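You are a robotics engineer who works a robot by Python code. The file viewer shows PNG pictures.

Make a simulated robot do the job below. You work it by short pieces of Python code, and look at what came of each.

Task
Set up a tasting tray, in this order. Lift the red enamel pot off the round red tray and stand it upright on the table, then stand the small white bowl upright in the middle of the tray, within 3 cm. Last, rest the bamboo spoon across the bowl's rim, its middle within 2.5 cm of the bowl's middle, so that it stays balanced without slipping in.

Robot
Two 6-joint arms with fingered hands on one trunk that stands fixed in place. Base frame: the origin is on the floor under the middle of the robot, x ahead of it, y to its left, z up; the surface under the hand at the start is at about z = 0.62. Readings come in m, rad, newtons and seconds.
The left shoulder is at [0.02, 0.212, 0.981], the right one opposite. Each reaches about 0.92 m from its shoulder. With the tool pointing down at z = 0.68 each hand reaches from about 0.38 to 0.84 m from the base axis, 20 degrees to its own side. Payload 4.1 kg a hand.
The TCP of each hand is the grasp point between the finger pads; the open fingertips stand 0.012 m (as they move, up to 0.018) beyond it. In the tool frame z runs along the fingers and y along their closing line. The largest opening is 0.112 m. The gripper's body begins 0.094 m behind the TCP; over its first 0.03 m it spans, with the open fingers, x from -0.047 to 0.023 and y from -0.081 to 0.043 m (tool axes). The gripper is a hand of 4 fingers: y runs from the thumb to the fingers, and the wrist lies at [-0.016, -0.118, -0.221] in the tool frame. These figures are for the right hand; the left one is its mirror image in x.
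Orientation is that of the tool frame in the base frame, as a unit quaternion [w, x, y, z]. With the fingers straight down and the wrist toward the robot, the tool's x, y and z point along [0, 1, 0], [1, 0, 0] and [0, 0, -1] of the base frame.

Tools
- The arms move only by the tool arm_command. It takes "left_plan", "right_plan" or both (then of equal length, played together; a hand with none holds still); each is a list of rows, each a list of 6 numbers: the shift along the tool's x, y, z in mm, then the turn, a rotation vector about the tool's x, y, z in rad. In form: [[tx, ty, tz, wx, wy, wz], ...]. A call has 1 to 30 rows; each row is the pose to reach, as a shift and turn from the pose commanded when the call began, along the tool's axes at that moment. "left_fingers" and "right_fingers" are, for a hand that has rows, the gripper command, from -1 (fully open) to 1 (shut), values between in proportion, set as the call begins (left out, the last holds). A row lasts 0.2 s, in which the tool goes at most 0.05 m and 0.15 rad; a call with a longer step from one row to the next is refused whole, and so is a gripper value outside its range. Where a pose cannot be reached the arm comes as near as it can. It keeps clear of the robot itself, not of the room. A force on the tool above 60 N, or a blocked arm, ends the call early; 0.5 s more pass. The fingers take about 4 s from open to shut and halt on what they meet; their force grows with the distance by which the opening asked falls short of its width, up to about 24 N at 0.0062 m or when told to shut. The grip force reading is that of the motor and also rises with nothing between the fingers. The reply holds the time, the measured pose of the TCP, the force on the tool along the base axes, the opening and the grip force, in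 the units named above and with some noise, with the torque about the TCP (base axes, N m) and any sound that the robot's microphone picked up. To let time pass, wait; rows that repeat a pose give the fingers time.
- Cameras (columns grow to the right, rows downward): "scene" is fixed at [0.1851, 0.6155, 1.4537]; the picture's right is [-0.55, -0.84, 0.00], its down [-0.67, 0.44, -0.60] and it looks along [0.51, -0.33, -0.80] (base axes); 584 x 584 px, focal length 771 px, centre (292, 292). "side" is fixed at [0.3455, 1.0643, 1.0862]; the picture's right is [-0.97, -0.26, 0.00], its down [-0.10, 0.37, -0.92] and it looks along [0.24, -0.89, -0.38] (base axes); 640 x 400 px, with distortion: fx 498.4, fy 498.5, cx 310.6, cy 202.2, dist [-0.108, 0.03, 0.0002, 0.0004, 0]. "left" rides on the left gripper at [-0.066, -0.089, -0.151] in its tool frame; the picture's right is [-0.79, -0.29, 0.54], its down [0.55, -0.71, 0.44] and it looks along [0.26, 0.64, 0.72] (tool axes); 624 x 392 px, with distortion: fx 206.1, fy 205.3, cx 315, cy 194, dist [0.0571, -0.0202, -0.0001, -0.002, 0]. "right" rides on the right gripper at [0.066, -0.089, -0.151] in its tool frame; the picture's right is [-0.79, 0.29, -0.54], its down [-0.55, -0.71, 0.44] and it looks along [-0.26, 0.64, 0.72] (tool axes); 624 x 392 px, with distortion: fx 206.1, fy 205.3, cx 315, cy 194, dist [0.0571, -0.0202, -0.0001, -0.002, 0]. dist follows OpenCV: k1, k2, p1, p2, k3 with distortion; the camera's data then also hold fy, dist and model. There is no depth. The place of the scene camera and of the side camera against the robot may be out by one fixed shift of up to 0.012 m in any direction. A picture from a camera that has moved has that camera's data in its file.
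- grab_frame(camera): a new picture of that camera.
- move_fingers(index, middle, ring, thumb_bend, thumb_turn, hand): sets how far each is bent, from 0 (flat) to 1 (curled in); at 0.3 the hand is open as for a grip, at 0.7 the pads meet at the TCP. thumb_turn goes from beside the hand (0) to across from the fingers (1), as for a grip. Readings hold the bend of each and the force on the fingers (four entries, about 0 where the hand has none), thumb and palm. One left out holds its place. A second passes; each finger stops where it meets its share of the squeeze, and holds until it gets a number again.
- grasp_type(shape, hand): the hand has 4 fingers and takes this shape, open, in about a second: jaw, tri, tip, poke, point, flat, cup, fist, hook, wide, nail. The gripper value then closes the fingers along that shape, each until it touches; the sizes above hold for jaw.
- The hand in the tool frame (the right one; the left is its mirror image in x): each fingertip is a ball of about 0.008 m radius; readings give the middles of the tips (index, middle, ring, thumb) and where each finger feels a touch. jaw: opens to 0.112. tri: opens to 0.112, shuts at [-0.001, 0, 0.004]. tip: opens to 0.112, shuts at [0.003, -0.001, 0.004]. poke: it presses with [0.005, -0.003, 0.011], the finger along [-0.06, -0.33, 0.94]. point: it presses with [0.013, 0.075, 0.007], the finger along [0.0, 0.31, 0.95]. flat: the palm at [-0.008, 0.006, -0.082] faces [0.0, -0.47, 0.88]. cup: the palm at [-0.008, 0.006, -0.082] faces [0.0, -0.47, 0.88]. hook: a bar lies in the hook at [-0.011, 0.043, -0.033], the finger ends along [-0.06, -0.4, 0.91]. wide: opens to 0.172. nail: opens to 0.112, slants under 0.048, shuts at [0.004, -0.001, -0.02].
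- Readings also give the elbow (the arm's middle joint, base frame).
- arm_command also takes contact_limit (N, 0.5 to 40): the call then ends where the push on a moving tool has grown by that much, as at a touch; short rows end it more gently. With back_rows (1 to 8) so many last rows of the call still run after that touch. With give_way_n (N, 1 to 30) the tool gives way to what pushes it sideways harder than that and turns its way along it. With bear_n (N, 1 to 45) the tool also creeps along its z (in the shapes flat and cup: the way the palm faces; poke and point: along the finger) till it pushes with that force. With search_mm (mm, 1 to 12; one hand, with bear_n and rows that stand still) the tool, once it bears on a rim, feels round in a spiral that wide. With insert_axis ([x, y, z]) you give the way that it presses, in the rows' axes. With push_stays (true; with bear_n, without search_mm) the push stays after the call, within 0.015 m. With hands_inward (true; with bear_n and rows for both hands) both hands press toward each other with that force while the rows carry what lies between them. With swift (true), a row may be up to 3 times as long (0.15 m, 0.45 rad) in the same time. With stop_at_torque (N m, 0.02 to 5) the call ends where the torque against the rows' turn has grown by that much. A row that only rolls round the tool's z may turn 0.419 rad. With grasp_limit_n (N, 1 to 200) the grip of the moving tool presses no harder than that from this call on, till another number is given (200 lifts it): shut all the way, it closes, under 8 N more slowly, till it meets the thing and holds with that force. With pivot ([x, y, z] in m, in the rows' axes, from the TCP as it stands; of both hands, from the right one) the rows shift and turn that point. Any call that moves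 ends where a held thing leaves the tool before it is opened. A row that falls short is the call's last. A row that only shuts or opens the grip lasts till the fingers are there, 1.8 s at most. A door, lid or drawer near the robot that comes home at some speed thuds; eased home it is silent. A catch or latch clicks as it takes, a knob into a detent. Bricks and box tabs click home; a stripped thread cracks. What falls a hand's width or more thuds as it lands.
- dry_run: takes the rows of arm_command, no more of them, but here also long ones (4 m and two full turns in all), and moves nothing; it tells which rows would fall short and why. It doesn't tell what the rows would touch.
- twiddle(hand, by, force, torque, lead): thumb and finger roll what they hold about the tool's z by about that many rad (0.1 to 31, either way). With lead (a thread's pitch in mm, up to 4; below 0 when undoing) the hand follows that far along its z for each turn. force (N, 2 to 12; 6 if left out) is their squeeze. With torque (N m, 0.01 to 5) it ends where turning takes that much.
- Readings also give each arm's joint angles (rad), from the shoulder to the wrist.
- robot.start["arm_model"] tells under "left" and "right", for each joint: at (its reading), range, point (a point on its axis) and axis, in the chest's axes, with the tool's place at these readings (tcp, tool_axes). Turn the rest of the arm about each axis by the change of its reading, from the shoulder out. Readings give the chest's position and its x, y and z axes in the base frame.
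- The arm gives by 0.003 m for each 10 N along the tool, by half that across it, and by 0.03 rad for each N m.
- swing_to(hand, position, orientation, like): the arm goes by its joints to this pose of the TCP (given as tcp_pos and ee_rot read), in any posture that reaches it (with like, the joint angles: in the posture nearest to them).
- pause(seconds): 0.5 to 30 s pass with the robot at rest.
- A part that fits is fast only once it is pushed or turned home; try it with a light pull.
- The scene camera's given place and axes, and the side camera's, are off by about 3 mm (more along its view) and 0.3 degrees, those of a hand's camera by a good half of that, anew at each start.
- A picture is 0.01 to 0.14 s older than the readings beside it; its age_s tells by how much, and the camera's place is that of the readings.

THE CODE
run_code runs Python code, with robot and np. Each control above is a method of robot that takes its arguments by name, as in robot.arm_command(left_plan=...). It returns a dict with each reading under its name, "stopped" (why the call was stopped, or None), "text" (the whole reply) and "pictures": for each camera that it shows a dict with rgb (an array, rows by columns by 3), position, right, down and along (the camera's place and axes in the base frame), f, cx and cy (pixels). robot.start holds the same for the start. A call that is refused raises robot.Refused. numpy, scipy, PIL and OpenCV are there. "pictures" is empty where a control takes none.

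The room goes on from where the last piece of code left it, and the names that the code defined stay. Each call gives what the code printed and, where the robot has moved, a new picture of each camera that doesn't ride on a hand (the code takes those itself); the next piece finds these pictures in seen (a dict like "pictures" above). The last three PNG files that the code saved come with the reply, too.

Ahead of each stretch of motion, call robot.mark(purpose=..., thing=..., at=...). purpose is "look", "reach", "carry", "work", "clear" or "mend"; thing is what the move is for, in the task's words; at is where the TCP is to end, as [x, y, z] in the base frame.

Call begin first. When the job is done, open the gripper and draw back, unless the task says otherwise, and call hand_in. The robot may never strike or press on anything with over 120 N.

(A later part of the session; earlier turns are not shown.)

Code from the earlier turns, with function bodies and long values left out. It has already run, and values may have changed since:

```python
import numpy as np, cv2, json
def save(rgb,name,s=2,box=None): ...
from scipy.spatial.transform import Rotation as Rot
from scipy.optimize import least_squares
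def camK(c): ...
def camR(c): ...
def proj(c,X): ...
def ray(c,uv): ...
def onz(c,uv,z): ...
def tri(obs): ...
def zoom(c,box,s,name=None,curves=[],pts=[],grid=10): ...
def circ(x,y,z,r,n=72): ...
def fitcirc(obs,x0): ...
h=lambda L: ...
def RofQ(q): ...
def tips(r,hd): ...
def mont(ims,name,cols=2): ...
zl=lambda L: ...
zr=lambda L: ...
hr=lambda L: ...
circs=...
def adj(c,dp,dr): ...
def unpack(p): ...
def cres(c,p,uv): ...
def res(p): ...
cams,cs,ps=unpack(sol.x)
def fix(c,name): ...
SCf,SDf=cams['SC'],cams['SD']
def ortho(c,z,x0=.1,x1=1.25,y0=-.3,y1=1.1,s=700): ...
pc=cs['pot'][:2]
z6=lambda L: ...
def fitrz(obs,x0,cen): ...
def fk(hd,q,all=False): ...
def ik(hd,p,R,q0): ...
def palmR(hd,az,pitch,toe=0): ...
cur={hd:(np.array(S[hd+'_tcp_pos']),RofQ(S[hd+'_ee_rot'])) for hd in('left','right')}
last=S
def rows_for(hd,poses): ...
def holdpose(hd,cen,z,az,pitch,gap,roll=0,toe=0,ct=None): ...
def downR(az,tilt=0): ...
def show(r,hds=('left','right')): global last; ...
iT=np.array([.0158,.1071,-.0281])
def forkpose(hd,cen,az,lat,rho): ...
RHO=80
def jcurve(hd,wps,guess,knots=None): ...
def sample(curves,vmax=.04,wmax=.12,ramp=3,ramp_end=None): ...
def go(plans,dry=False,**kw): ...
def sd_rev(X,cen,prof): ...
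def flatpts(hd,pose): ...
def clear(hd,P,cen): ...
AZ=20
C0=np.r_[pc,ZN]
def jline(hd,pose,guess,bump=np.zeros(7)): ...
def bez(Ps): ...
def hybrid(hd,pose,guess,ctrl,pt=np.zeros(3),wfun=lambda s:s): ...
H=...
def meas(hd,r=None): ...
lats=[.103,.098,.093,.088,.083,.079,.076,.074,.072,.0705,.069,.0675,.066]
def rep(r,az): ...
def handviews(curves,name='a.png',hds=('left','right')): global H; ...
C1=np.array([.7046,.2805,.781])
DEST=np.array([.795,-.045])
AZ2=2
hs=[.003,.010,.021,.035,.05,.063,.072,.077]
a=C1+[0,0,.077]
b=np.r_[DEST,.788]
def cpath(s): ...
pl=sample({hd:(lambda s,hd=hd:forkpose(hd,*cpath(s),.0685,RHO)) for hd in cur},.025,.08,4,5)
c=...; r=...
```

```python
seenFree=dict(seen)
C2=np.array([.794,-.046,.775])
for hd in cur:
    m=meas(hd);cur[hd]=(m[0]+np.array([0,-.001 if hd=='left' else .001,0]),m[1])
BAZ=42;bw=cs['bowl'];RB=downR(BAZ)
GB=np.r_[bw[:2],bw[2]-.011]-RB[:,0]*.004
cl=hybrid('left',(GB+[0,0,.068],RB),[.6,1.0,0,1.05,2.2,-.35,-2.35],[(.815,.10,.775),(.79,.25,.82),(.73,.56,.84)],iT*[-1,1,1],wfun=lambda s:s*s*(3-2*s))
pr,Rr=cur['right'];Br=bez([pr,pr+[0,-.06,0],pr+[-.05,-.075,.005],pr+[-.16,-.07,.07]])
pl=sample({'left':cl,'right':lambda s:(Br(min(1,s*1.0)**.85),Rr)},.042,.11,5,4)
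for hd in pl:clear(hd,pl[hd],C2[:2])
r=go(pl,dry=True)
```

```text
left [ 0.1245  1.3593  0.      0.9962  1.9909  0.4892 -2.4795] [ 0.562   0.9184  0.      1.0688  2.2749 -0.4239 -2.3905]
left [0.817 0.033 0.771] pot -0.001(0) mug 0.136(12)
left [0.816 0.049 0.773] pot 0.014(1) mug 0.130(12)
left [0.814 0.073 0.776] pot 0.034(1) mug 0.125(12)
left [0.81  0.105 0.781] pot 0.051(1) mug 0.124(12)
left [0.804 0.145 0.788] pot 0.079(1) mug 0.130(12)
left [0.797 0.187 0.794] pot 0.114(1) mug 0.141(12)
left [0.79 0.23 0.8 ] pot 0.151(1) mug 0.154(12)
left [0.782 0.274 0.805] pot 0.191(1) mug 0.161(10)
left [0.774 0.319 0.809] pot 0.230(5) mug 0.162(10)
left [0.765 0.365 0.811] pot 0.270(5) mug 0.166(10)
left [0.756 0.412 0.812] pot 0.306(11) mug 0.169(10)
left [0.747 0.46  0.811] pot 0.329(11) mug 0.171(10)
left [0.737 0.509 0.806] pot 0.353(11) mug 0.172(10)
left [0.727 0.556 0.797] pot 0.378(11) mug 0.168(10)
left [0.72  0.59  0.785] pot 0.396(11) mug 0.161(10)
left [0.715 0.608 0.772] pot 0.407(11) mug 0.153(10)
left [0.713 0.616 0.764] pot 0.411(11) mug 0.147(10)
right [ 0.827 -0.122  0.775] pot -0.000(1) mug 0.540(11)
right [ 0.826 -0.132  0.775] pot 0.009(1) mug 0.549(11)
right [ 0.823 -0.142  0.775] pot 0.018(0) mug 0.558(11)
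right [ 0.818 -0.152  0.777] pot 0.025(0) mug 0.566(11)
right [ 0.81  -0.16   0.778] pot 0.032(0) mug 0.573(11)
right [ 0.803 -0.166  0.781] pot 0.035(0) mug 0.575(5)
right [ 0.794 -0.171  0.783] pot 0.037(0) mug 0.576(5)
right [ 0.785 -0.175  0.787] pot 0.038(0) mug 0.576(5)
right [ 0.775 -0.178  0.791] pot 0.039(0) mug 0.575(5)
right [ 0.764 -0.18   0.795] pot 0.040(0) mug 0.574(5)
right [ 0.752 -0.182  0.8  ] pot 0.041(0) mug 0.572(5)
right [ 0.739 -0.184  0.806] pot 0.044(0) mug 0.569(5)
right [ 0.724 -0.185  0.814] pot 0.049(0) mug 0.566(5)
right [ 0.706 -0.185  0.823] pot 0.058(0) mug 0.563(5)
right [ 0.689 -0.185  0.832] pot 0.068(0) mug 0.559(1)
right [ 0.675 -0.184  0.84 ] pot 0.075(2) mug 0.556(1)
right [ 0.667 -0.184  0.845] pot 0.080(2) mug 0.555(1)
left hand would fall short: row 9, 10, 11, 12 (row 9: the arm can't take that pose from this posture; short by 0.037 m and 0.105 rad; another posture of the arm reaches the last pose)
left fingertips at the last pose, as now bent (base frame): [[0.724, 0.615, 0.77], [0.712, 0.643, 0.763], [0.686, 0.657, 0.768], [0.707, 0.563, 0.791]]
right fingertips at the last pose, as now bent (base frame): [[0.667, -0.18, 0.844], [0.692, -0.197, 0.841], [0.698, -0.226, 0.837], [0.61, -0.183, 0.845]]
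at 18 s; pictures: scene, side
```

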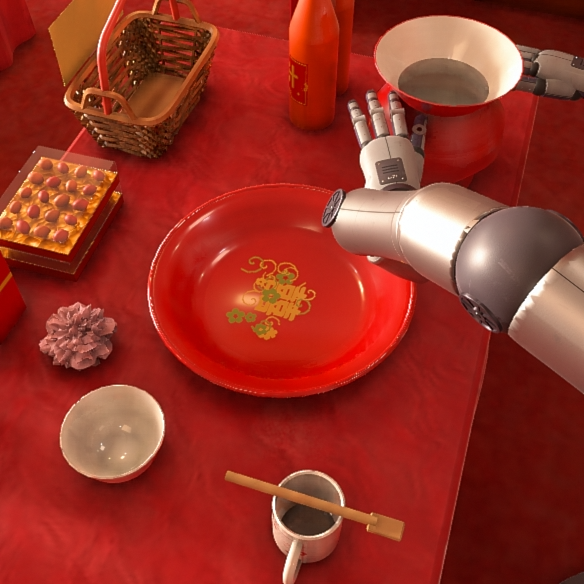

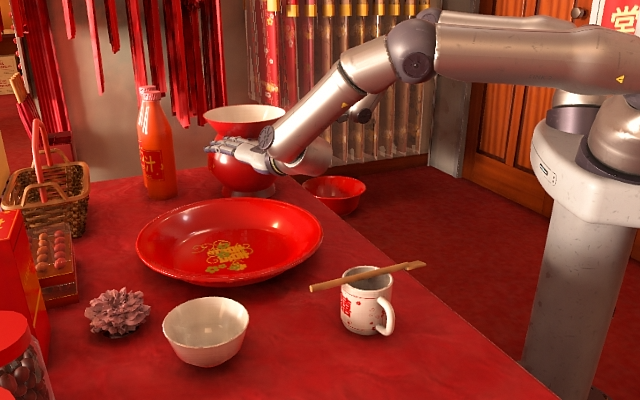

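```python
print(tri([(SCf,(78,335)),(SDf,(117,311))]))
BAZ=-8;RB=downR(BAZ);GB=np.r_[bw[:2],bw[2]-.011]-RB[:,0]*.004
def cart(hd,pose,ctrl,pt=np.zeros(3),wfun=lambda s:s*s*(3-2*s)):
    p0,R0_=cur[hd];B=bez([p0+R0_@pt]+list(ctrl)+[pose[0]+pose[1]@pt]);rv=Rot.from_matrix(pose[1]@R0_.T).as_rotvec()
    def f(s):
        R=Rot.from_rotvec(rv*wfun(s)).as_matrix()@R0_;return B(s)-R@pt,R
    return f
def jtrace(hd,P):
    q=last[hd+'_joint angles']
    for p,R in P:
        q,e=ik(hd,p,R,q);print(p.round(3),q[[0,1,3,4,5,6]].round(2),round(e,4))
cl=cart('left',(GB+[0,0,.068],RB),[(.815,.10,.775),(.80,.25,.81),(.76,.50,.83)],iT*[-1,1,1])
pl=sample({'left':cl,'right':lambda s:(Br(s**.85),Rr)},.04,.11,5,4)
jtrace('left',pl['left']);clear('left',pl['left'][:6],C2[:2])
r=go(pl,dry=True)
```

```text
(array([0.7811, 0.5374, 0.6486]), [array([-0.1, -0.1]), array([0.1, 0. ])])
[0.752 0.069 0.688] [ 0.13  1.35  1.    1.97  0.49 -2.47] 0.0
[0.751 0.084 0.69 ] [ 0.15  1.33  1.01  1.93  0.49 -2.44] 0.0
[0.747 0.107 0.694] [ 0.18  1.3   1.04  1.88  0.49 -2.39] 0.0
[0.742 0.138 0.701] [ 0.2   1.24  1.07  1.8   0.47 -2.32] 0.0
[0.734 0.175 0.71 ] [ 0.23  1.18  1.1   1.68  0.43 -2.21] 0.0
[0.726 0.212 0.719] [ 0.25  1.12  1.12  1.53  0.4  -2.06] 0.0
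[0.718 0.25  0.728] [ 0.27  1.07  1.13  1.34  0.37 -1.88] 0.0
[0.709 0.287 0.737] [ 0.28  1.02  1.14  1.14  0.35 -1.68] 0.0
[0.699 0.324 0.745] [ 0.3   0.99  1.14  0.93  0.35 -1.48] 0.0
[0.69  0.362 0.752] [ 0.32  0.96  1.14  0.74  0.36 -1.3 ] 0.0
[0.68  0.399 0.758] [ 0.35  0.94  1.12  0.57  0.39 -1.15] 0.0
[0.669 0.437 0.763] [ 0.39  0.93  1.09  0.43  0.44 -1.03] 0.0
[0.658 0.474 0.765] [ 0.42  0.93  1.04  0.33  0.5  -0.95] 0.0
[0.645 0.511 0.762] [ 0.47  0.94  0.97  0.26  0.56 -0.91] 0.0
[0.633 0.537 0.754] [ 0.5   0.96  0.93  0.23  0.59 -0.91] 0.0
[0.624 0.551 0.743] [ 0.53  0.97  0.91  0.24  0.6  -0.94] 0.0
[0.62  0.555 0.736] [ 0.54  0.98  0.92  0.25  0.59 -0.96] 0.0
left [0.817 0.032 0.77 ] pot -0.001(0) mug 0.134(12)
left [0.817 0.048 0.772] pot 0.013(0) mug 0.125(12)
left [0.815 0.071 0.775] pot 0.033(0) mug 0.115(12)
left [0.812 0.1   0.779] pot 0.055(1) mug 0.106(12)
left [0.808 0.138 0.785] pot 0.082(1) mug 0.104(12)
left [0.804 0.175 0.79 ] pot 0.114(1) mug 0.108(12)
every row is in reach
left fingertips at the last pose, as now bent (base frame): [[0.733, 0.522, 0.769], [0.746, 0.548, 0.762], [0.74, 0.578, 0.767], [0.682, 0.501, 0.79]]
right fingertips at the last pose, as now bent (base frame): [[0.667, -0.18, 0.844], [0.692, -0.197, 0.841], [0.698, -0.226, 0.837], [0.61, -0.183, 0.845]]
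at 18 s; pictures: scene, side
```

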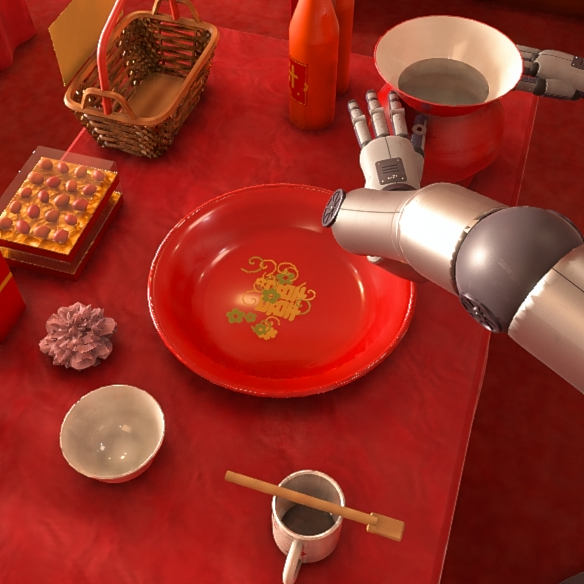

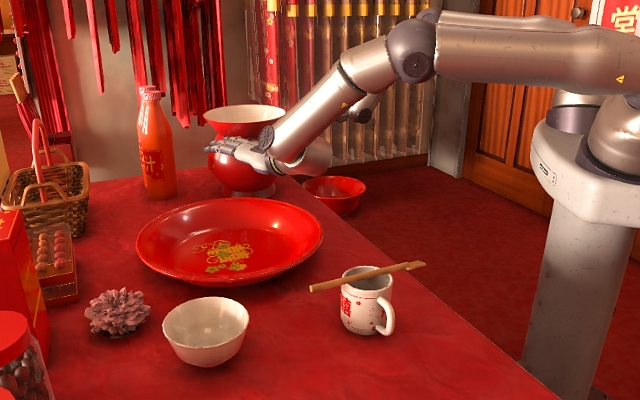

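```python
robot.mark(purpose='clear',thing='red enamel pot',at=(cur['right'][0]+[0,-.045,0]).tolist())
r=go({hd:[(cur[hd][0]+np.array([0,sg*d,0]),cur[hd][1]) for d in(.005,.016,.032,.045)] for hd,sg in(('left',1),('right',-1))})
for hd in cur:cur[hd]=meas(hd)
pr,Rr=cur['right'];Br=bez([pr,pr+[-.05,-.025,.005],pr+[-.16,-.03,.07]])
cl=cart('left',(GB+[0,0,.068],RB),[(.80,.22,.80),(.76,.50,.83)],iT*[-1,1,1])
pl=sample({'left':cl,'right':lambda s:(Br(s),Rr)},.04,.11,3,4)
r=go(pl,dry=True)
if 'every row is in reach' in r['text']:
    robot.mark(purpose='reach',thing='small white bowl',at=GB.tolist())
    r=go(pl)
    r=robot.grasp_type(shape='wide',hand='left');show(r,('left',))
    for hd in cur:cur[hd]=meas(hd)
    handviews([circ(*bw),circ(*cs['tray']),circ(*cs['mug'])])
```

```text
stopped: None clock 19.4
left {'tcp_pos': [0.7549, 0.1061, 0.6838], 'ee_rot': [0.274, 0.809, 0.513, 0.081], 'contact_force': [-0.4, -0.5, -0.5], 'moment': [-0.01, -0.01, 0.0], 'grip_width': 0.0, 'finger_force': 0.0, 'shape': 'flat', 'bend': [0.0, 0.0, 0.01, 0.32, 0.0], 'finger forces': [0.1, 0.1, 0.1, 0.0, 0.0, 0.1], 'fingertips': [[-0.017, 0.1083, -0.0279], [0.0108, 0.1182, -0.023], [0.0398, 0.1082, -0.028], [-0.0448, 0.0628, -0.051]], 'joint angles': [0.178, 1.342, 0.0, 0.955, 1.81, 0.504, -2.334], 'elbow': [0.3824, 0.2913, 1.0035]}
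right {'tcp_pos': [0.7646, -0.1992, 0.69], 'ee_rot': [0.072, 0.484, 0.828, 0.275], 'contact_force': [0.0, -0.1, -0.4], 'moment': [0.0, -0.01, 0.01], 'grip_width': 0.0, 'finger_force': 0.1, 'shape': 'flat', 'bend': [0.0, 0.0, 0.0, 0.32, 0.0], 'finger forces': [0.0, 0.0, 0.1, 0.0, 0.0, 0.0], 'fingertips': [[0.0174, 0.1076, -0.0295], [-0.0109, 0.1178, -0.0232], [-0.0391, 0.1086, -0.0293], [0.0453, 0.0622, -0.052]], 'joint angles': [0.267, 1.306, 0.0, 1.225, -1.199, -0.663, 0.501], 'elbow': [0.3763, -0.3233, 1.008]}
["left joints allow a turn about the tool's z of: [0.698, -0.524]", "right joints allow a turn about the tool's z of: [0.873, -0.349]"]
left err mm [ 2.4 -0.5 -3.4] [ 0.013 -0.    -0.01 ]
right err mm [-1.   1.3 -1.6] [-0.02   0.004  0.003]
every row is in reach
left fingertips at the last pose, as now bent (base frame): [[0.724, 0.524, 0.764], [0.739, 0.55, 0.759], [0.733, 0.579, 0.764], [0.675, 0.502, 0.789]]
right fingertips at the last pose, as now bent (base frame): [[0.667, -0.186, 0.843], [0.692, -0.203, 0.84], [0.697, -0.232, 0.836], [0.609, -0.188, 0.843]]
stopped: None clock 22.9
left {'tcp_pos': [0.6202, 0.5551, 0.7363], 'ee_rot': [0.001, 0.754, 0.657, -0.004], 'contact_force': [-0.1, -0.4, -0.5], 'moment': [0.01, 0.0, 0.01], 'grip_width': 0.0, 'finger_force': 0.1, 'shape': 'flat', 'bend': [0.0, 0.0, 0.01, 0.32, 0.0], 'finger forces': [0.0, 0.0, 0.1, 0.0, 0.1, 0.0], 'fingertips': [[-0.017, 0.1083, -0.0279], [0.0108, 0.1182, -0.023], [0.0398, 0.1082, -0.028], [-0.0448, 0.0628, -0.051]], 'joint angles': [0.539, 0.984, 0.0, 0.904, 0.244, 0.611, -0.948], 'elbow': [0.301, 0.4329, 1.09]}
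right {'tcp_pos': [0.6059, -0.2298, 0.7611], 'ee_rot': [0.072, 0.484, 0.827, 0.275], 'contact_force': [-0.3, -0.5, 0.5], 'moment': [0.0, -0.02, -0.02], 'grip_width': 0.0, 'finger_force': 0.1, 'shape': 'flat', 'bend': [0.0, 0.0, 0.0, 0.32, 0.0], 'finger forces': [0.0, 0.0, 0.0, 0.0, 0.0, 0.1], 'fingertips': [[0.0174, 0.1076, -0.0295], [-0.0109, 0.1178, -0.0232], [-0.0391, 0.1086, -0.0293], [0.0453, 0.0622, -0.052]], 'joint angles': [0.339, 0.862, 0.0, 2.04, -0.935, -0.873, 0.051], 'elbow': [0.3104, -0.3801, 1.1483]}
["left joints allow a turn about the tool's z of: [0.349, -0.175]", "right joints allow a turn about the tool's z of: [3.142, -1.92]"]
left err mm [ 0.6 -0.1  0.2] [-0.007  0.005  0.002]
right err mm [ 1.3 -0.6  1.1] [ 0.001 -0.    -0.001]
stopped: None clock 23.8
left {'tcp_pos': [0.6205, 0.5548, 0.7365], 'ee_rot': [0.0, 0.755, 0.656, -0.003], 'contact_force': [-0.1, -0.3, -0.2], 'moment': [-0.02, -0.03, 0.02], 'grip_width': 0.1414, 'finger_force': 0.1, 'shape': 'wide', 'bend': [0.12, 0.12, 0.09, 0.01, 0.78], 'finger forces': [0.0, 0.1, 0.1, 0.0, 0.0, 0.0], 'fingertips': [[-0.015, 0.0935, -0.02], [0.0107, 0.0968, -0.0185], [0.0381, 0.096, -0.022], [-0.0104, -0.0824, -0.0094]], 'joint angles': [0.539, 0.984, 0.0, 0.904, 0.244, 0.609, -0.948], 'elbow': [0.3016, 0.4299, 1.087]}
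[]
at 24 s; pictures: scene, side, a.png
```

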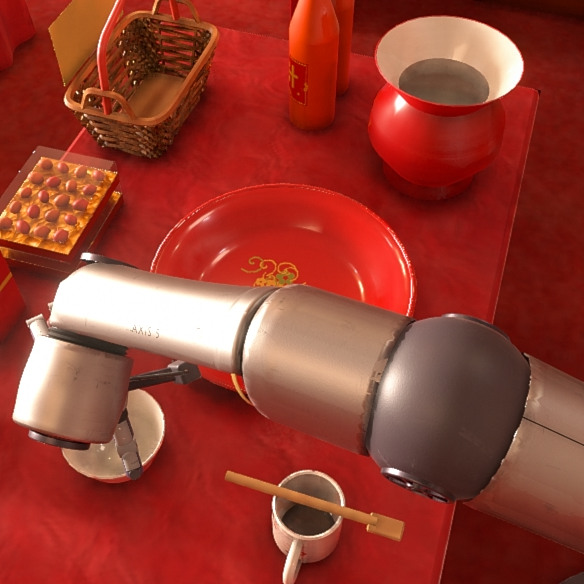

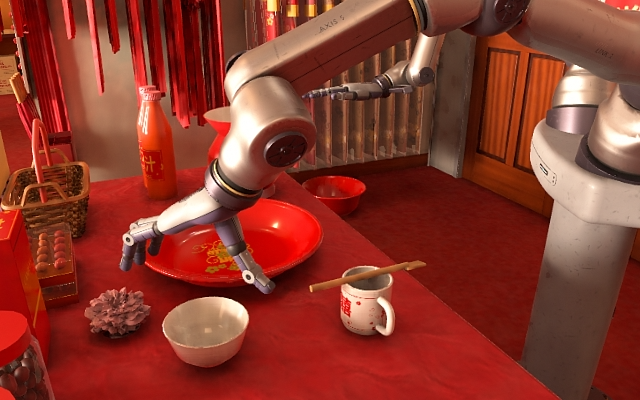

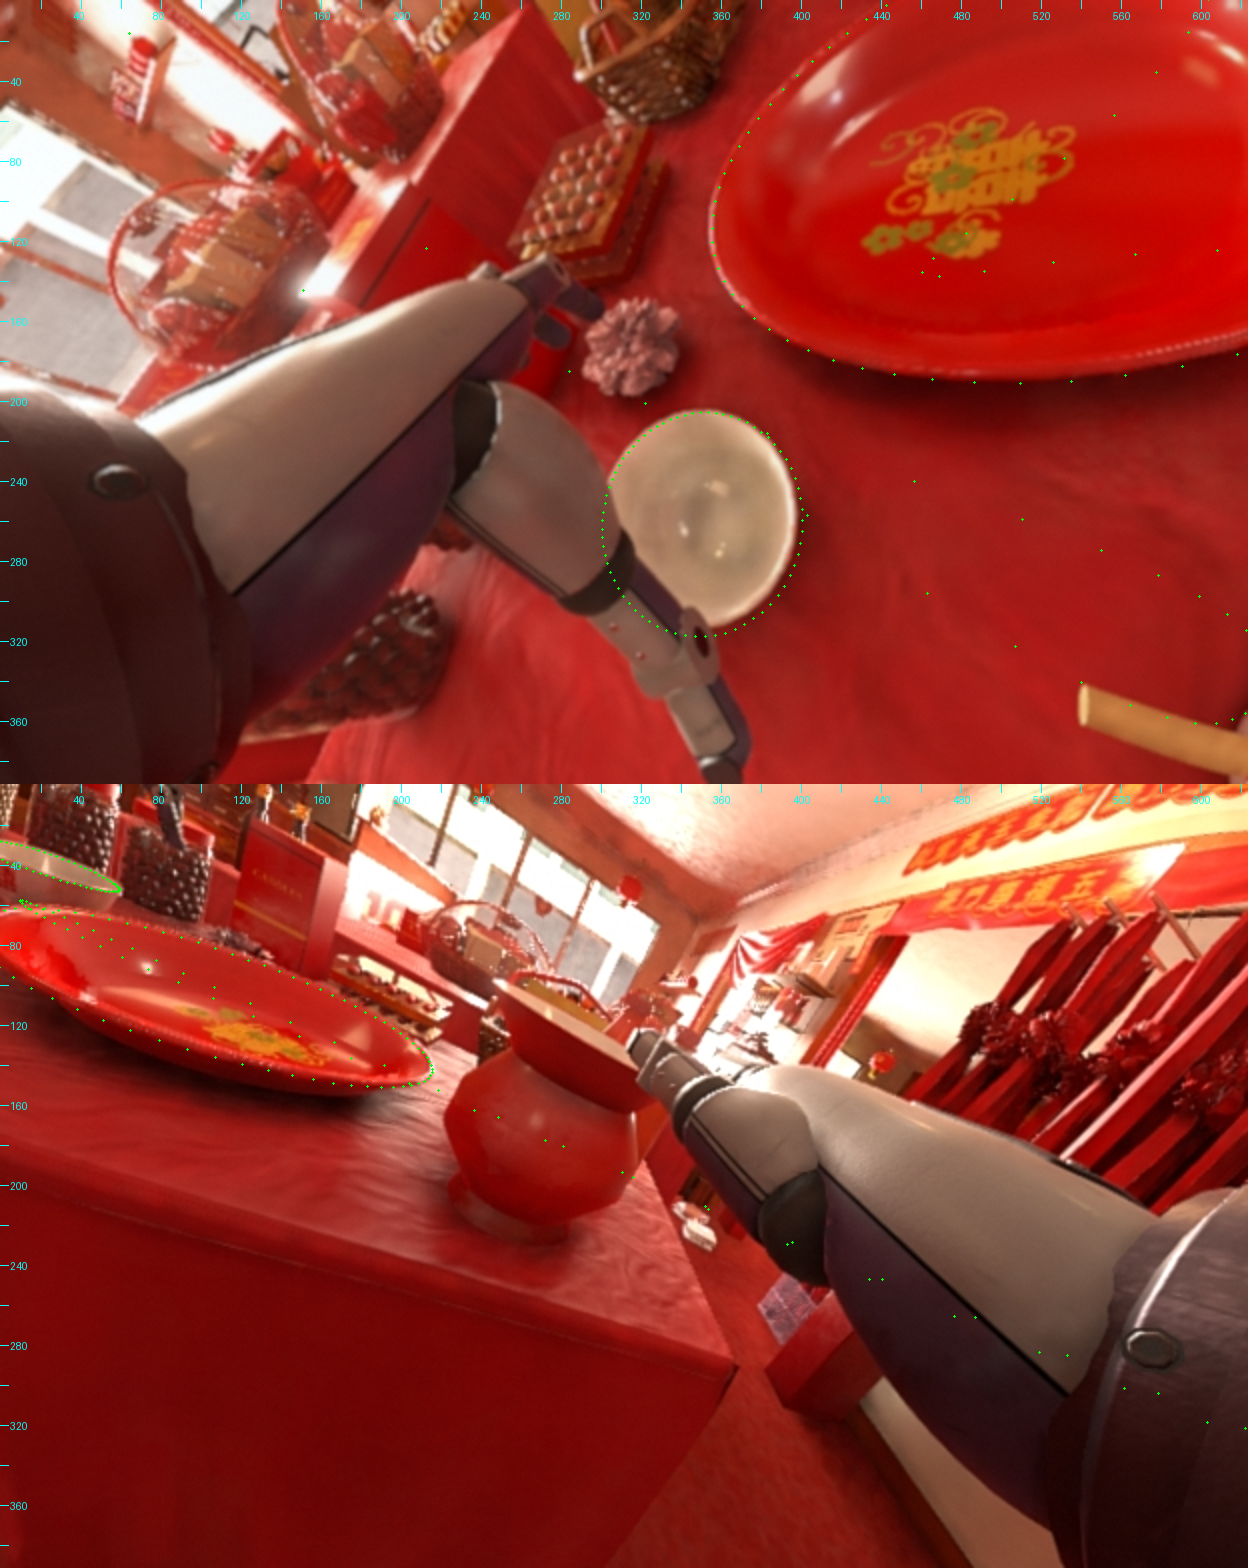

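```python
HL1=H['left']
obs=[(cams[c],uv) for c,uv in circs['bowl']]+[(HL1,h([(705,408),(797,515),(745,616),(625,448),(770,438),(780,578)]))]
o=least_squares(lambda p:np.concatenate([cres(c,p,uv) for c,uv in obs]),bw,x_scale=.003);print(o.x,o.fun.round(1));bw=o.x
GB=np.r_[bw[:2],bw[2]-.012]-RB[:,0]*.003
pl=sample({'left':cart('left',(GB,RB),[])},.016,.1,3,3)
r=go(pl,left_fingers=-.6);print(tips(r,'left'))
handviews([circ(*bw)],hds=('left',))
zoom(fix(robot.grab_frame(camera='side')['pictures']['side'],'side'),(90,220,310,380),5,'b.png')
```

```text
[0.6221 0.5594 0.6792 0.0579] [-0.7  0.6 -1.2  1.9 -1.3  1.1  0.2  0.2  0.1  0.   0.7  1.6  1.  -0.1 -0.8  0.1  1.5 -1.2 -1.   1.6  0.7 -1.5]
stopped: None clock 25.9
left {'tcp_pos': [0.6221, 0.5577, 0.6681], 'ee_rot': [-0.003, 0.755, 0.656, -0.001], 'contact_force': [-0.3, -0.2, 0.2], 'moment': [0.0, 0.02, 0.0], 'grip_width': 0.1386, 'finger_force': 0.1, 'shape': 'wide', 'bend': [0.25, 0.24, 0.23, 0.0, 1.0], 'finger forces': [0.0, 0.0, 0.0, 0.1, 0.6, 0.0], 'fingertips': [[-0.0126, 0.0748, -0.0041], [0.0111, 0.0774, -0.0045], [0.0348, 0.0765, -0.008], [-0.0011, -0.0767, -0.0056]], 'touch': [None, None, None, [0.0045, -0.0857, 0.0004]], 'joint angles': [0.574, 1.121, 0.0, 0.82, 0.297, 0.56, -1.028], 'elbow': [0.315, 0.4365, 1.0337]}
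["left joints allow a turn about the tool's z of: [0.175, -0.175]"]
left err mm [0.5 1.3 0.9] [ 0.003  0.005 -0.   ]
[[0.6944 0.5348 0.6717]
 [0.7003 0.5579 0.6722]
 [0.7028 0.5815 0.6757]
 [0.546  0.5673 0.6741]]
at 26 s; pictures: scene, side, a.png, b.png
```

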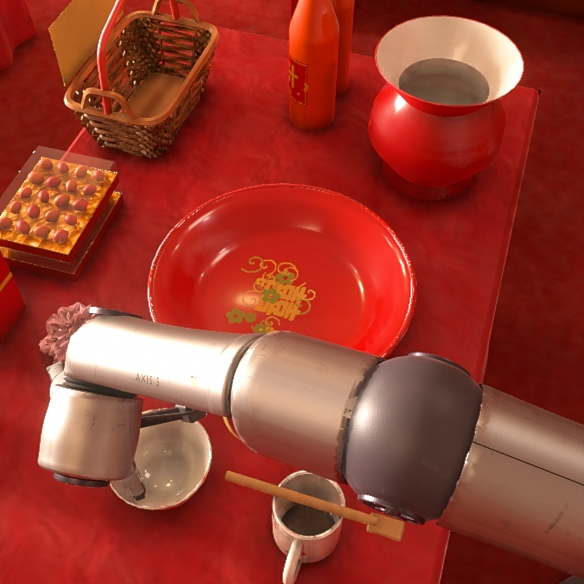

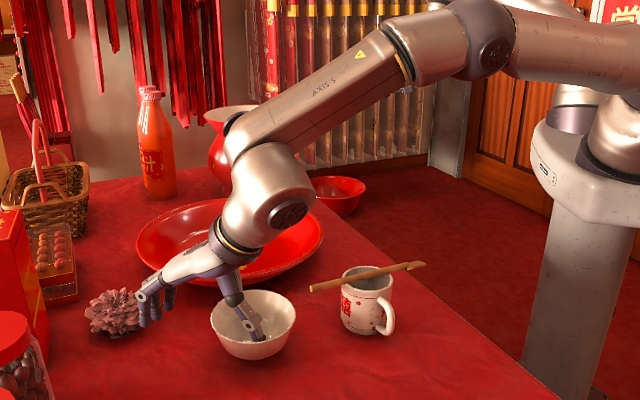

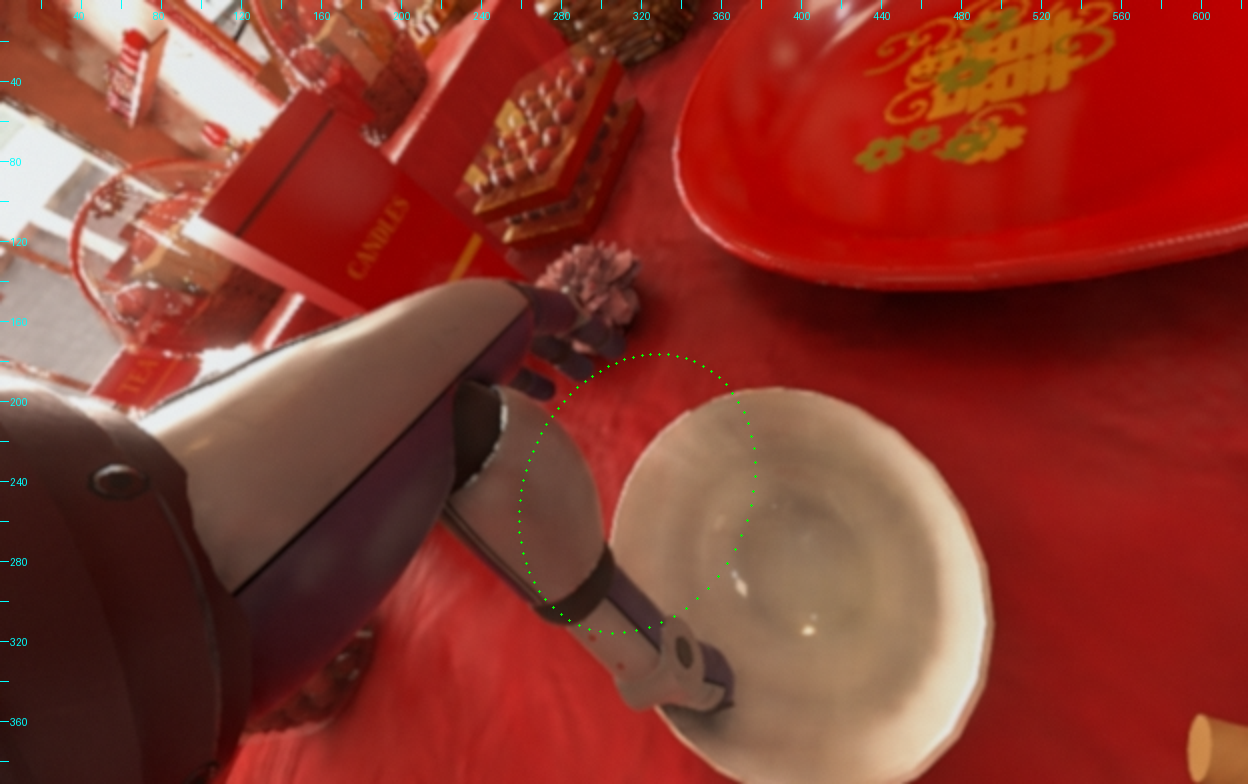

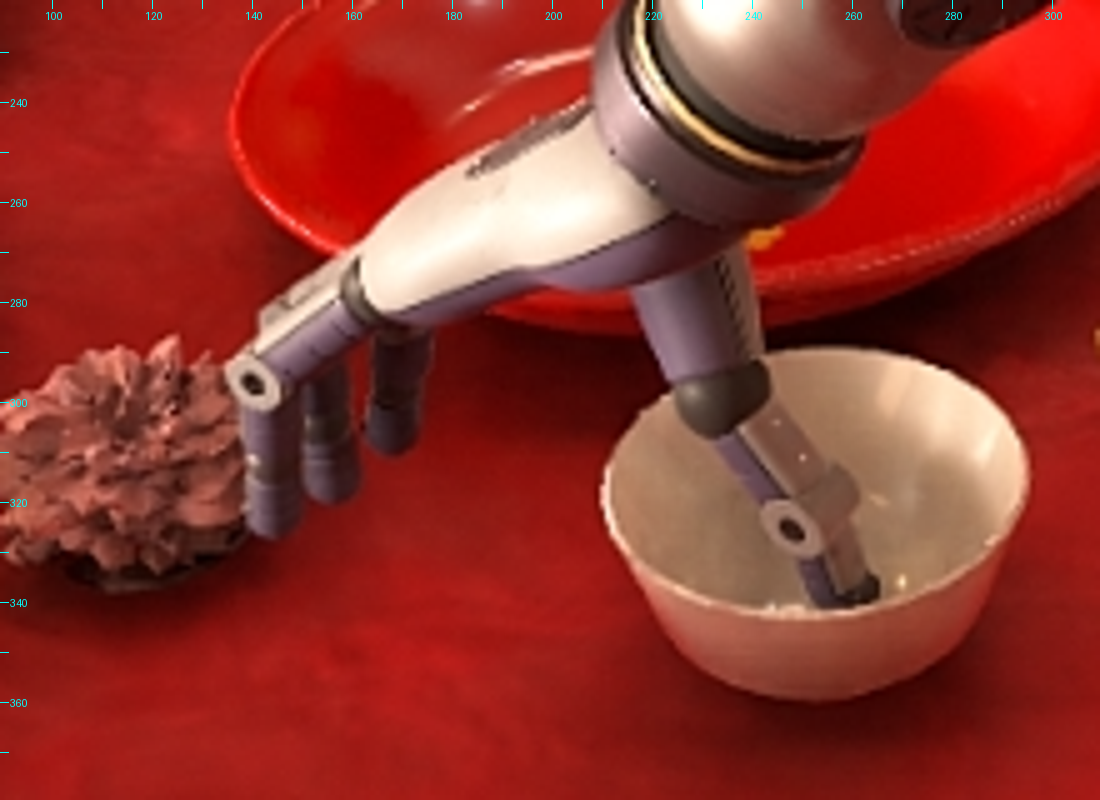

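```python
def grab(n):
    c=robot.grab_frame(camera=n)['pictures'][n];return fix(c,n) if n in('scene','side') else c
sc,sd,hl=grab('scene'),grab('side'),grab('left')
z5=lambda L:np.array(L,float)/5+[89.5,219.5]
obs=[(sd,z5([(601,490),(820,346),(1030,470),(800,617)])),(hl,h([(612,535),(680,414),(780,387),(900,432),(975,540),(993,630),(950,750),(700,757)])),(sc,np.array([(212,452),(158,509.5)]))]
def tcirc(p,n=72):
    return circ(0,0,0,.0579,n)@Rot.from_rotvec([p[3],p[4],0]).as_matrix().T+p[:3]
def tres(c,p,uv):
    C=proj(c,tcirc(p,720));out=[]
    for q in uv:
        i=np.linalg.norm(C-q,axis=1).argmin();t=C[(i+1)%720]-C[i-1];t/=np.linalg.norm(t);e=q-C[i];out.append(t[0]*e[1]-t[1]*e[0])
    return out
o=least_squares(lambda p:np.concatenate([tres(c,p,uv) for c,uv in obs]),[.562,.528,.679,0,0],x_scale=.003);print(o.x,o.fun.round(1));b2=o.x
mont([zoom(sc,(90,390,420,584),3,None,[tcirc(b2)]),zoom(fix(seenFree['scene'],'scene'),(90,390,420,584),3)],'a.png',1)
zoom(hl,(0,0,624,392),2,'b.png',[tcirc(b2)],tips(last,'left'))
```

```text
[ 0.5658  0.5314  0.6783 -0.0641 -0.0624] [-1.6  0.7  2.3 -2.3 -1.2  0.3  0.   0.8 -1.6 -1.  -0.2 -0.1  1.4  1.9]
at 26 s; pictures: a.png, b.png
```

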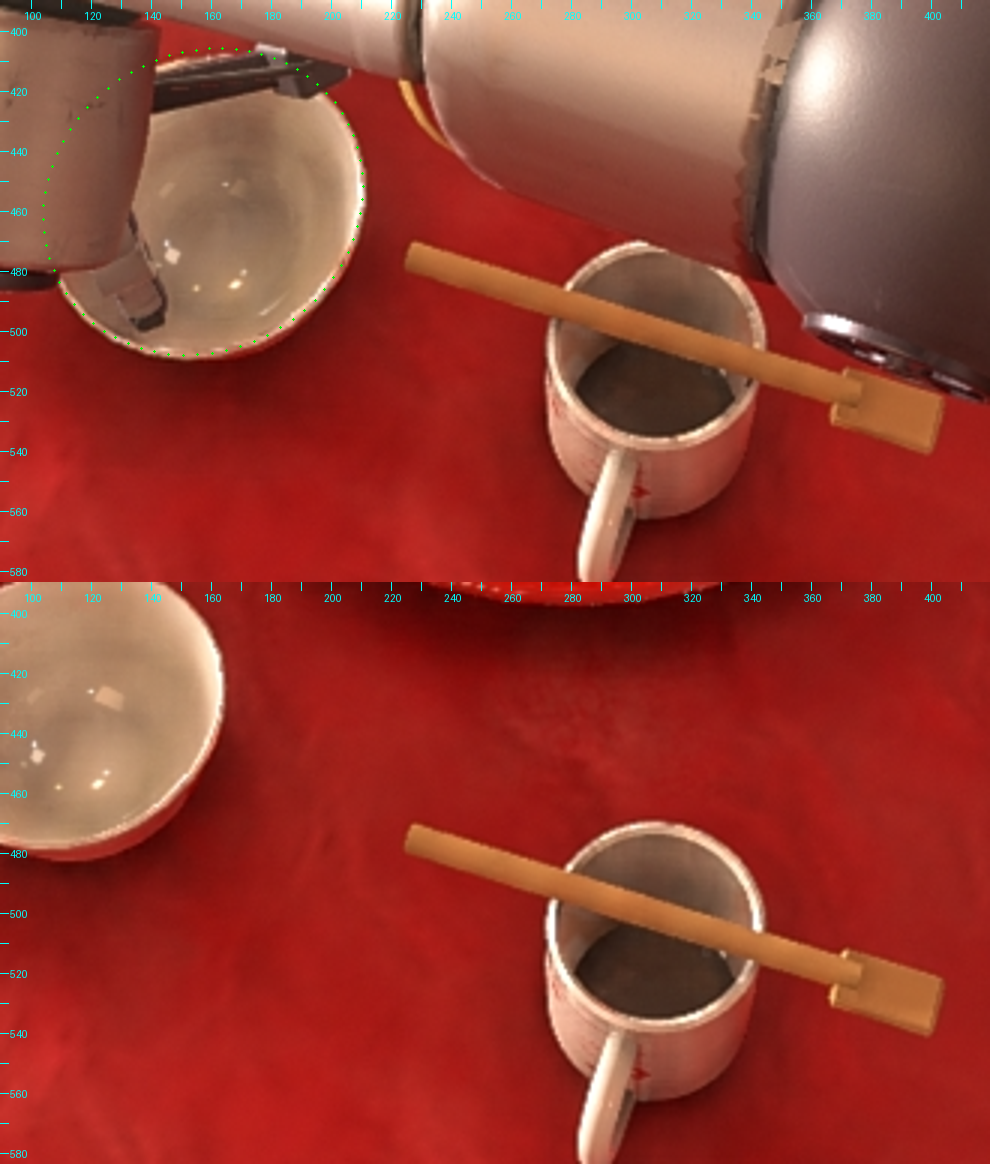

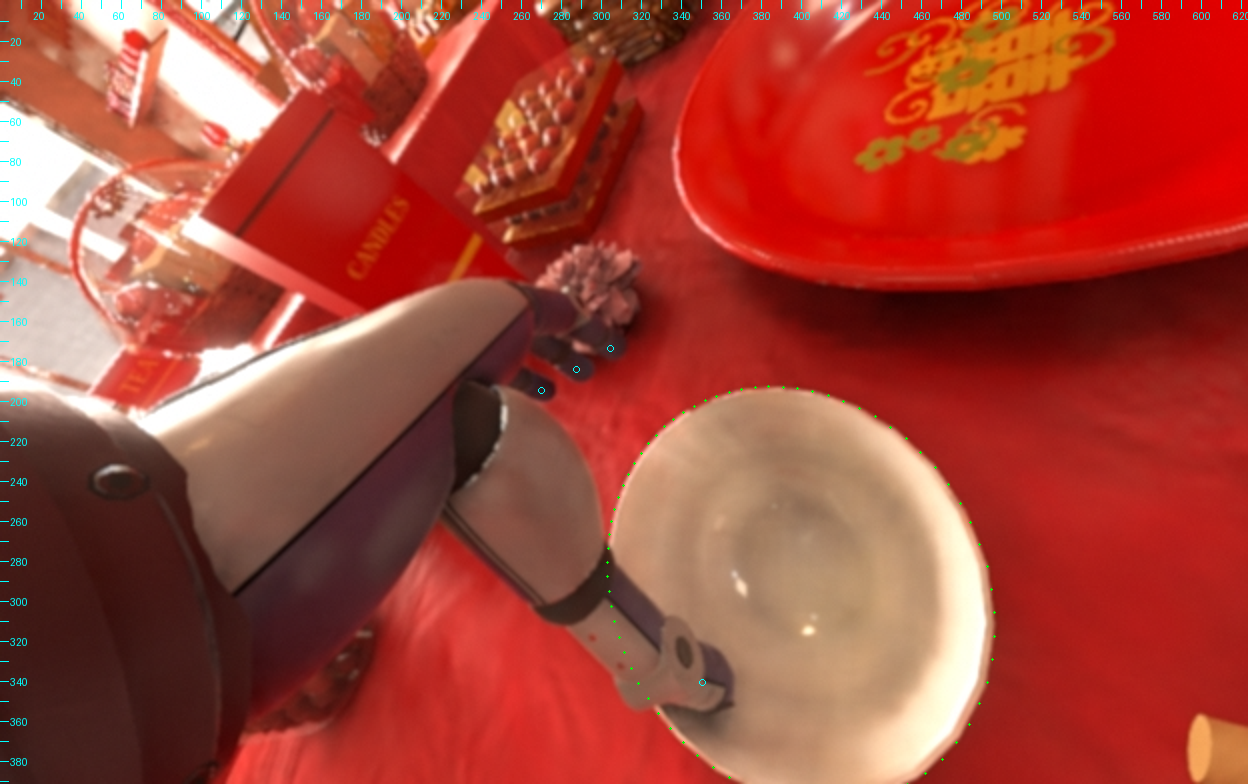

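```python
cur['left']=meas('left');p0=cur['left'][0]
tgt=np.array([.570,.524,.705])
robot.mark(purpose='mend',thing='small white bowl',at=tgt.tolist())
pl=sample({'left':cart('left',(tgt,RB),[p0+[.002,-.004,.035],p0+[-.005,-.008,.05]])},.018,.1,4,3)
r=go(pl);print(tips(r,'left'));cur['left']=meas('left')
sc,sd,hl=grab('scene'),grab('side'),grab('left');cv=[circ(.570,.527,.679,.0579)]
zoom(hl,(0,0,624,392),2,'a.png',cv,tips(last,'left'));zoom(sd,(130,220,350,380),5,'b.png',cv)
```

```text
stopped: None clock 28.0
left {'tcp_pos': [0.5682, 0.5238, 0.705], 'ee_rot': [0.002, 0.755, 0.656, 0.003], 'contact_force': [0.0, 0.1, 0.1], 'moment': [-0.02, -0.02, -0.01], 'grip_width': 0.1385, 'finger_force': 0.0, 'shape': 'wide', 'bend': [0.25, 0.24, 0.23, 0.0, 1.0], 'finger forces': [0.0, 0.1, 0.0, 0.1, 0.1, 0.0], 'fingertips': [[-0.0126, 0.0748, -0.0041], [0.0111, 0.0774, -0.0045], [0.0348, 0.0765, -0.008], [0.0, -0.0768, -0.005]], 'joint angles': [0.569, 0.876, 0.0, 1.264, 0.461, 0.372, -1.204], 'elbow': [0.2814, 0.4417, 1.1202]}
["left joints allow a turn about the tool's z of: [0.873, -0.175]"]
left err mm [-1.8 -0.2  0. ] [ 0.001 -0.007 -0.   ]
[[0.6405 0.5009 0.7096]
 [0.6464 0.524  0.7101]
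 [0.6488 0.5476 0.7136]
 [0.4921 0.5345 0.7095]]
at 28 s; pictures: scene, side, a.png, b.png
```

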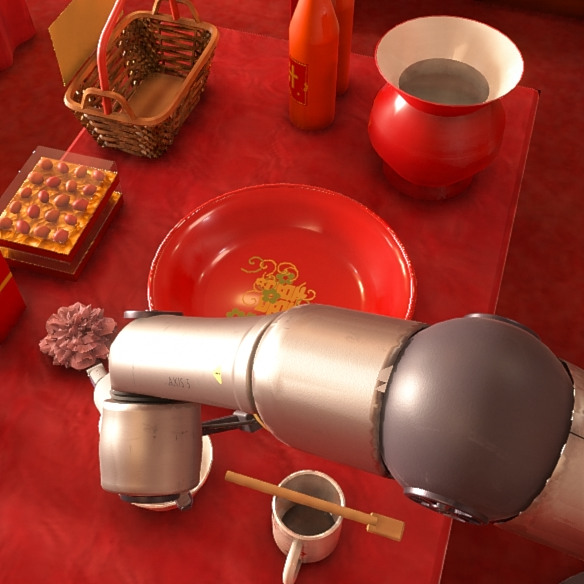

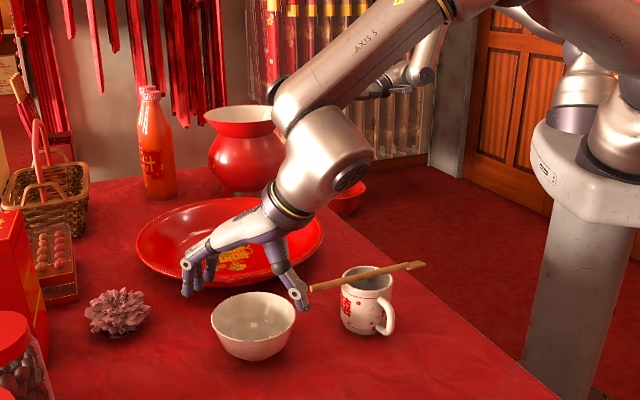

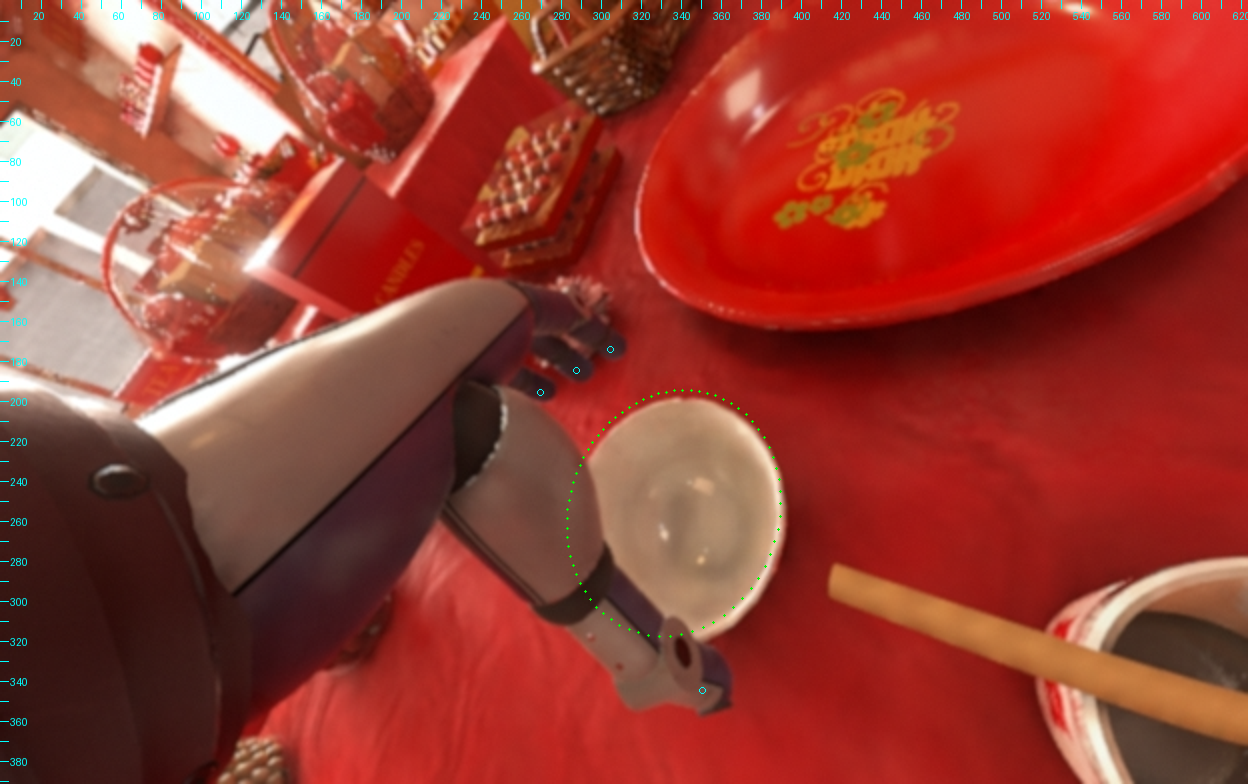

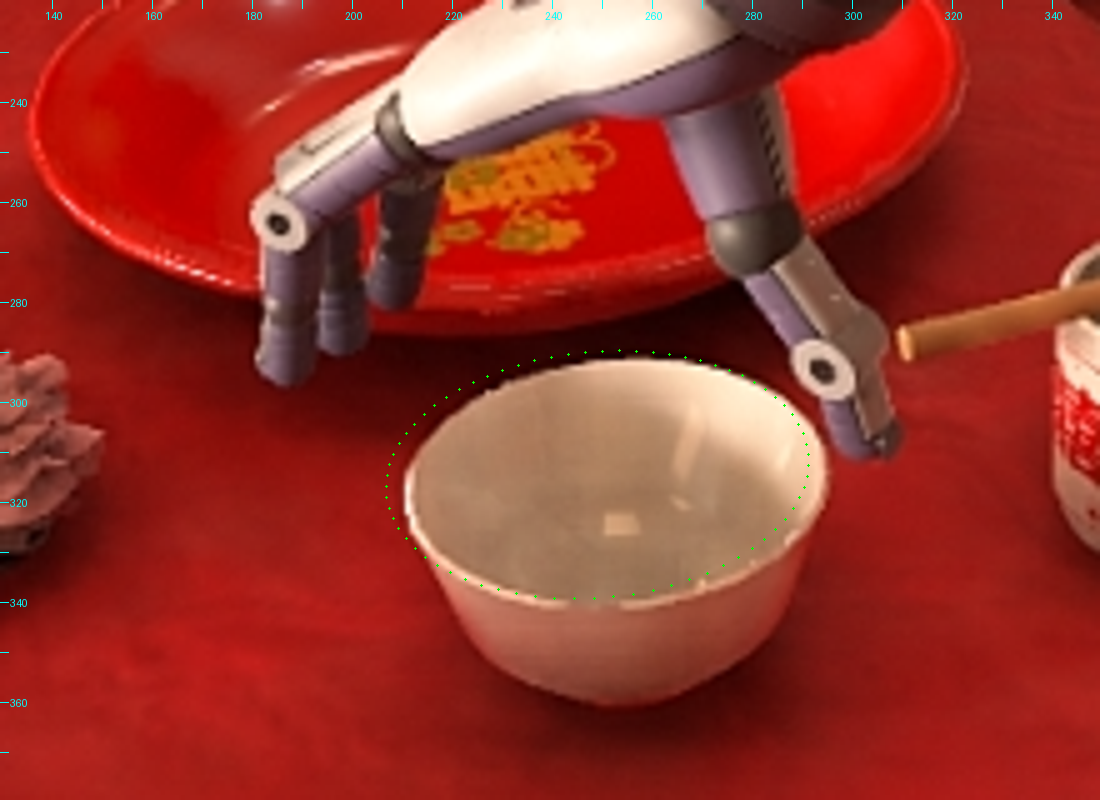

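```python
HL2=hl
obs=[(sd,np.array([(403,500),(630,357),(831,470),(600,607)])/5+[129.5,219.5]),(hl,h([(690,397),(610,432),(755,425),(787,515),(765,592),(720,634)])),(sc,np.array([(213,453),(160,510.5)]))]
o=least_squares(lambda p:np.concatenate([cres(c,[*p,.0577],uv) for c,uv in obs]),[.565,.528,.679],x_scale=.003);print(o.x,o.fun.round(1));b3=o.x
GB=np.r_[b3[:2],.667]-RB[:,0]*.003
robot.mark(purpose='reach',thing='small white bowl',at=GB.tolist())
pl=sample({'left':cart('left',(GB,RB),[GB+[0,0,.025]])},.012,.1,2,2)
r=go(pl);print(tips(r,'left'))
sc,sd,hl=grab('scene'),grab('side'),grab('left');cv=[circ(*b3,.0577)]
zoom(hl,(0,0,624,392),2,'a.png',cv,tips(last,'left'));zoom(sd,(130,220,350,380),5,'b.png',cv)
```

```text
[0.5646 0.5283 0.6781] [ 0.1  0.4  1.  -0.2  1.2  0.6  1.5 -0.1 -0.4 -1.7 -0.5  5.2]
stopped: None clock 29.2
left {'tcp_pos': [0.5649, 0.5255, 0.6659], 'ee_rot': [0.003, 0.754, 0.657, 0.002], 'contact_force': [0.0, 0.9, 0.2], 'moment': [-0.01, -0.02, 0.0], 'grip_width': 0.1385, 'finger_force': 0.1, 'shape': 'wide', 'bend': [0.25, 0.24, 0.23, 0.0, 1.0], 'finger forces': [0.1, 0.1, 0.1, 0.0, 0.0, 0.1], 'fingertips': [[-0.0126, 0.0748, -0.0041], [0.0111, 0.0774, -0.0045], [0.0348, 0.0765, -0.008], [0.0, -0.0768, -0.005]], 'joint angles': [0.6, 0.949, 0.0, 1.229, 0.55, 0.351, -1.316], 'elbow': [0.289, 0.445, 1.0953]}
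["left joints allow a turn about the tool's z of: [0.698, -0.175]"]
left err mm [ 0.8  0.2 -1.1] [-0.002 -0.007  0.002]
[[0.6372 0.5028 0.6705]
 [0.6431 0.5259 0.6709]
 [0.6454 0.5495 0.6744]
 [0.4888 0.536  0.6704]]
at 29 s; pictures: scene, side, a.png, b.png
```

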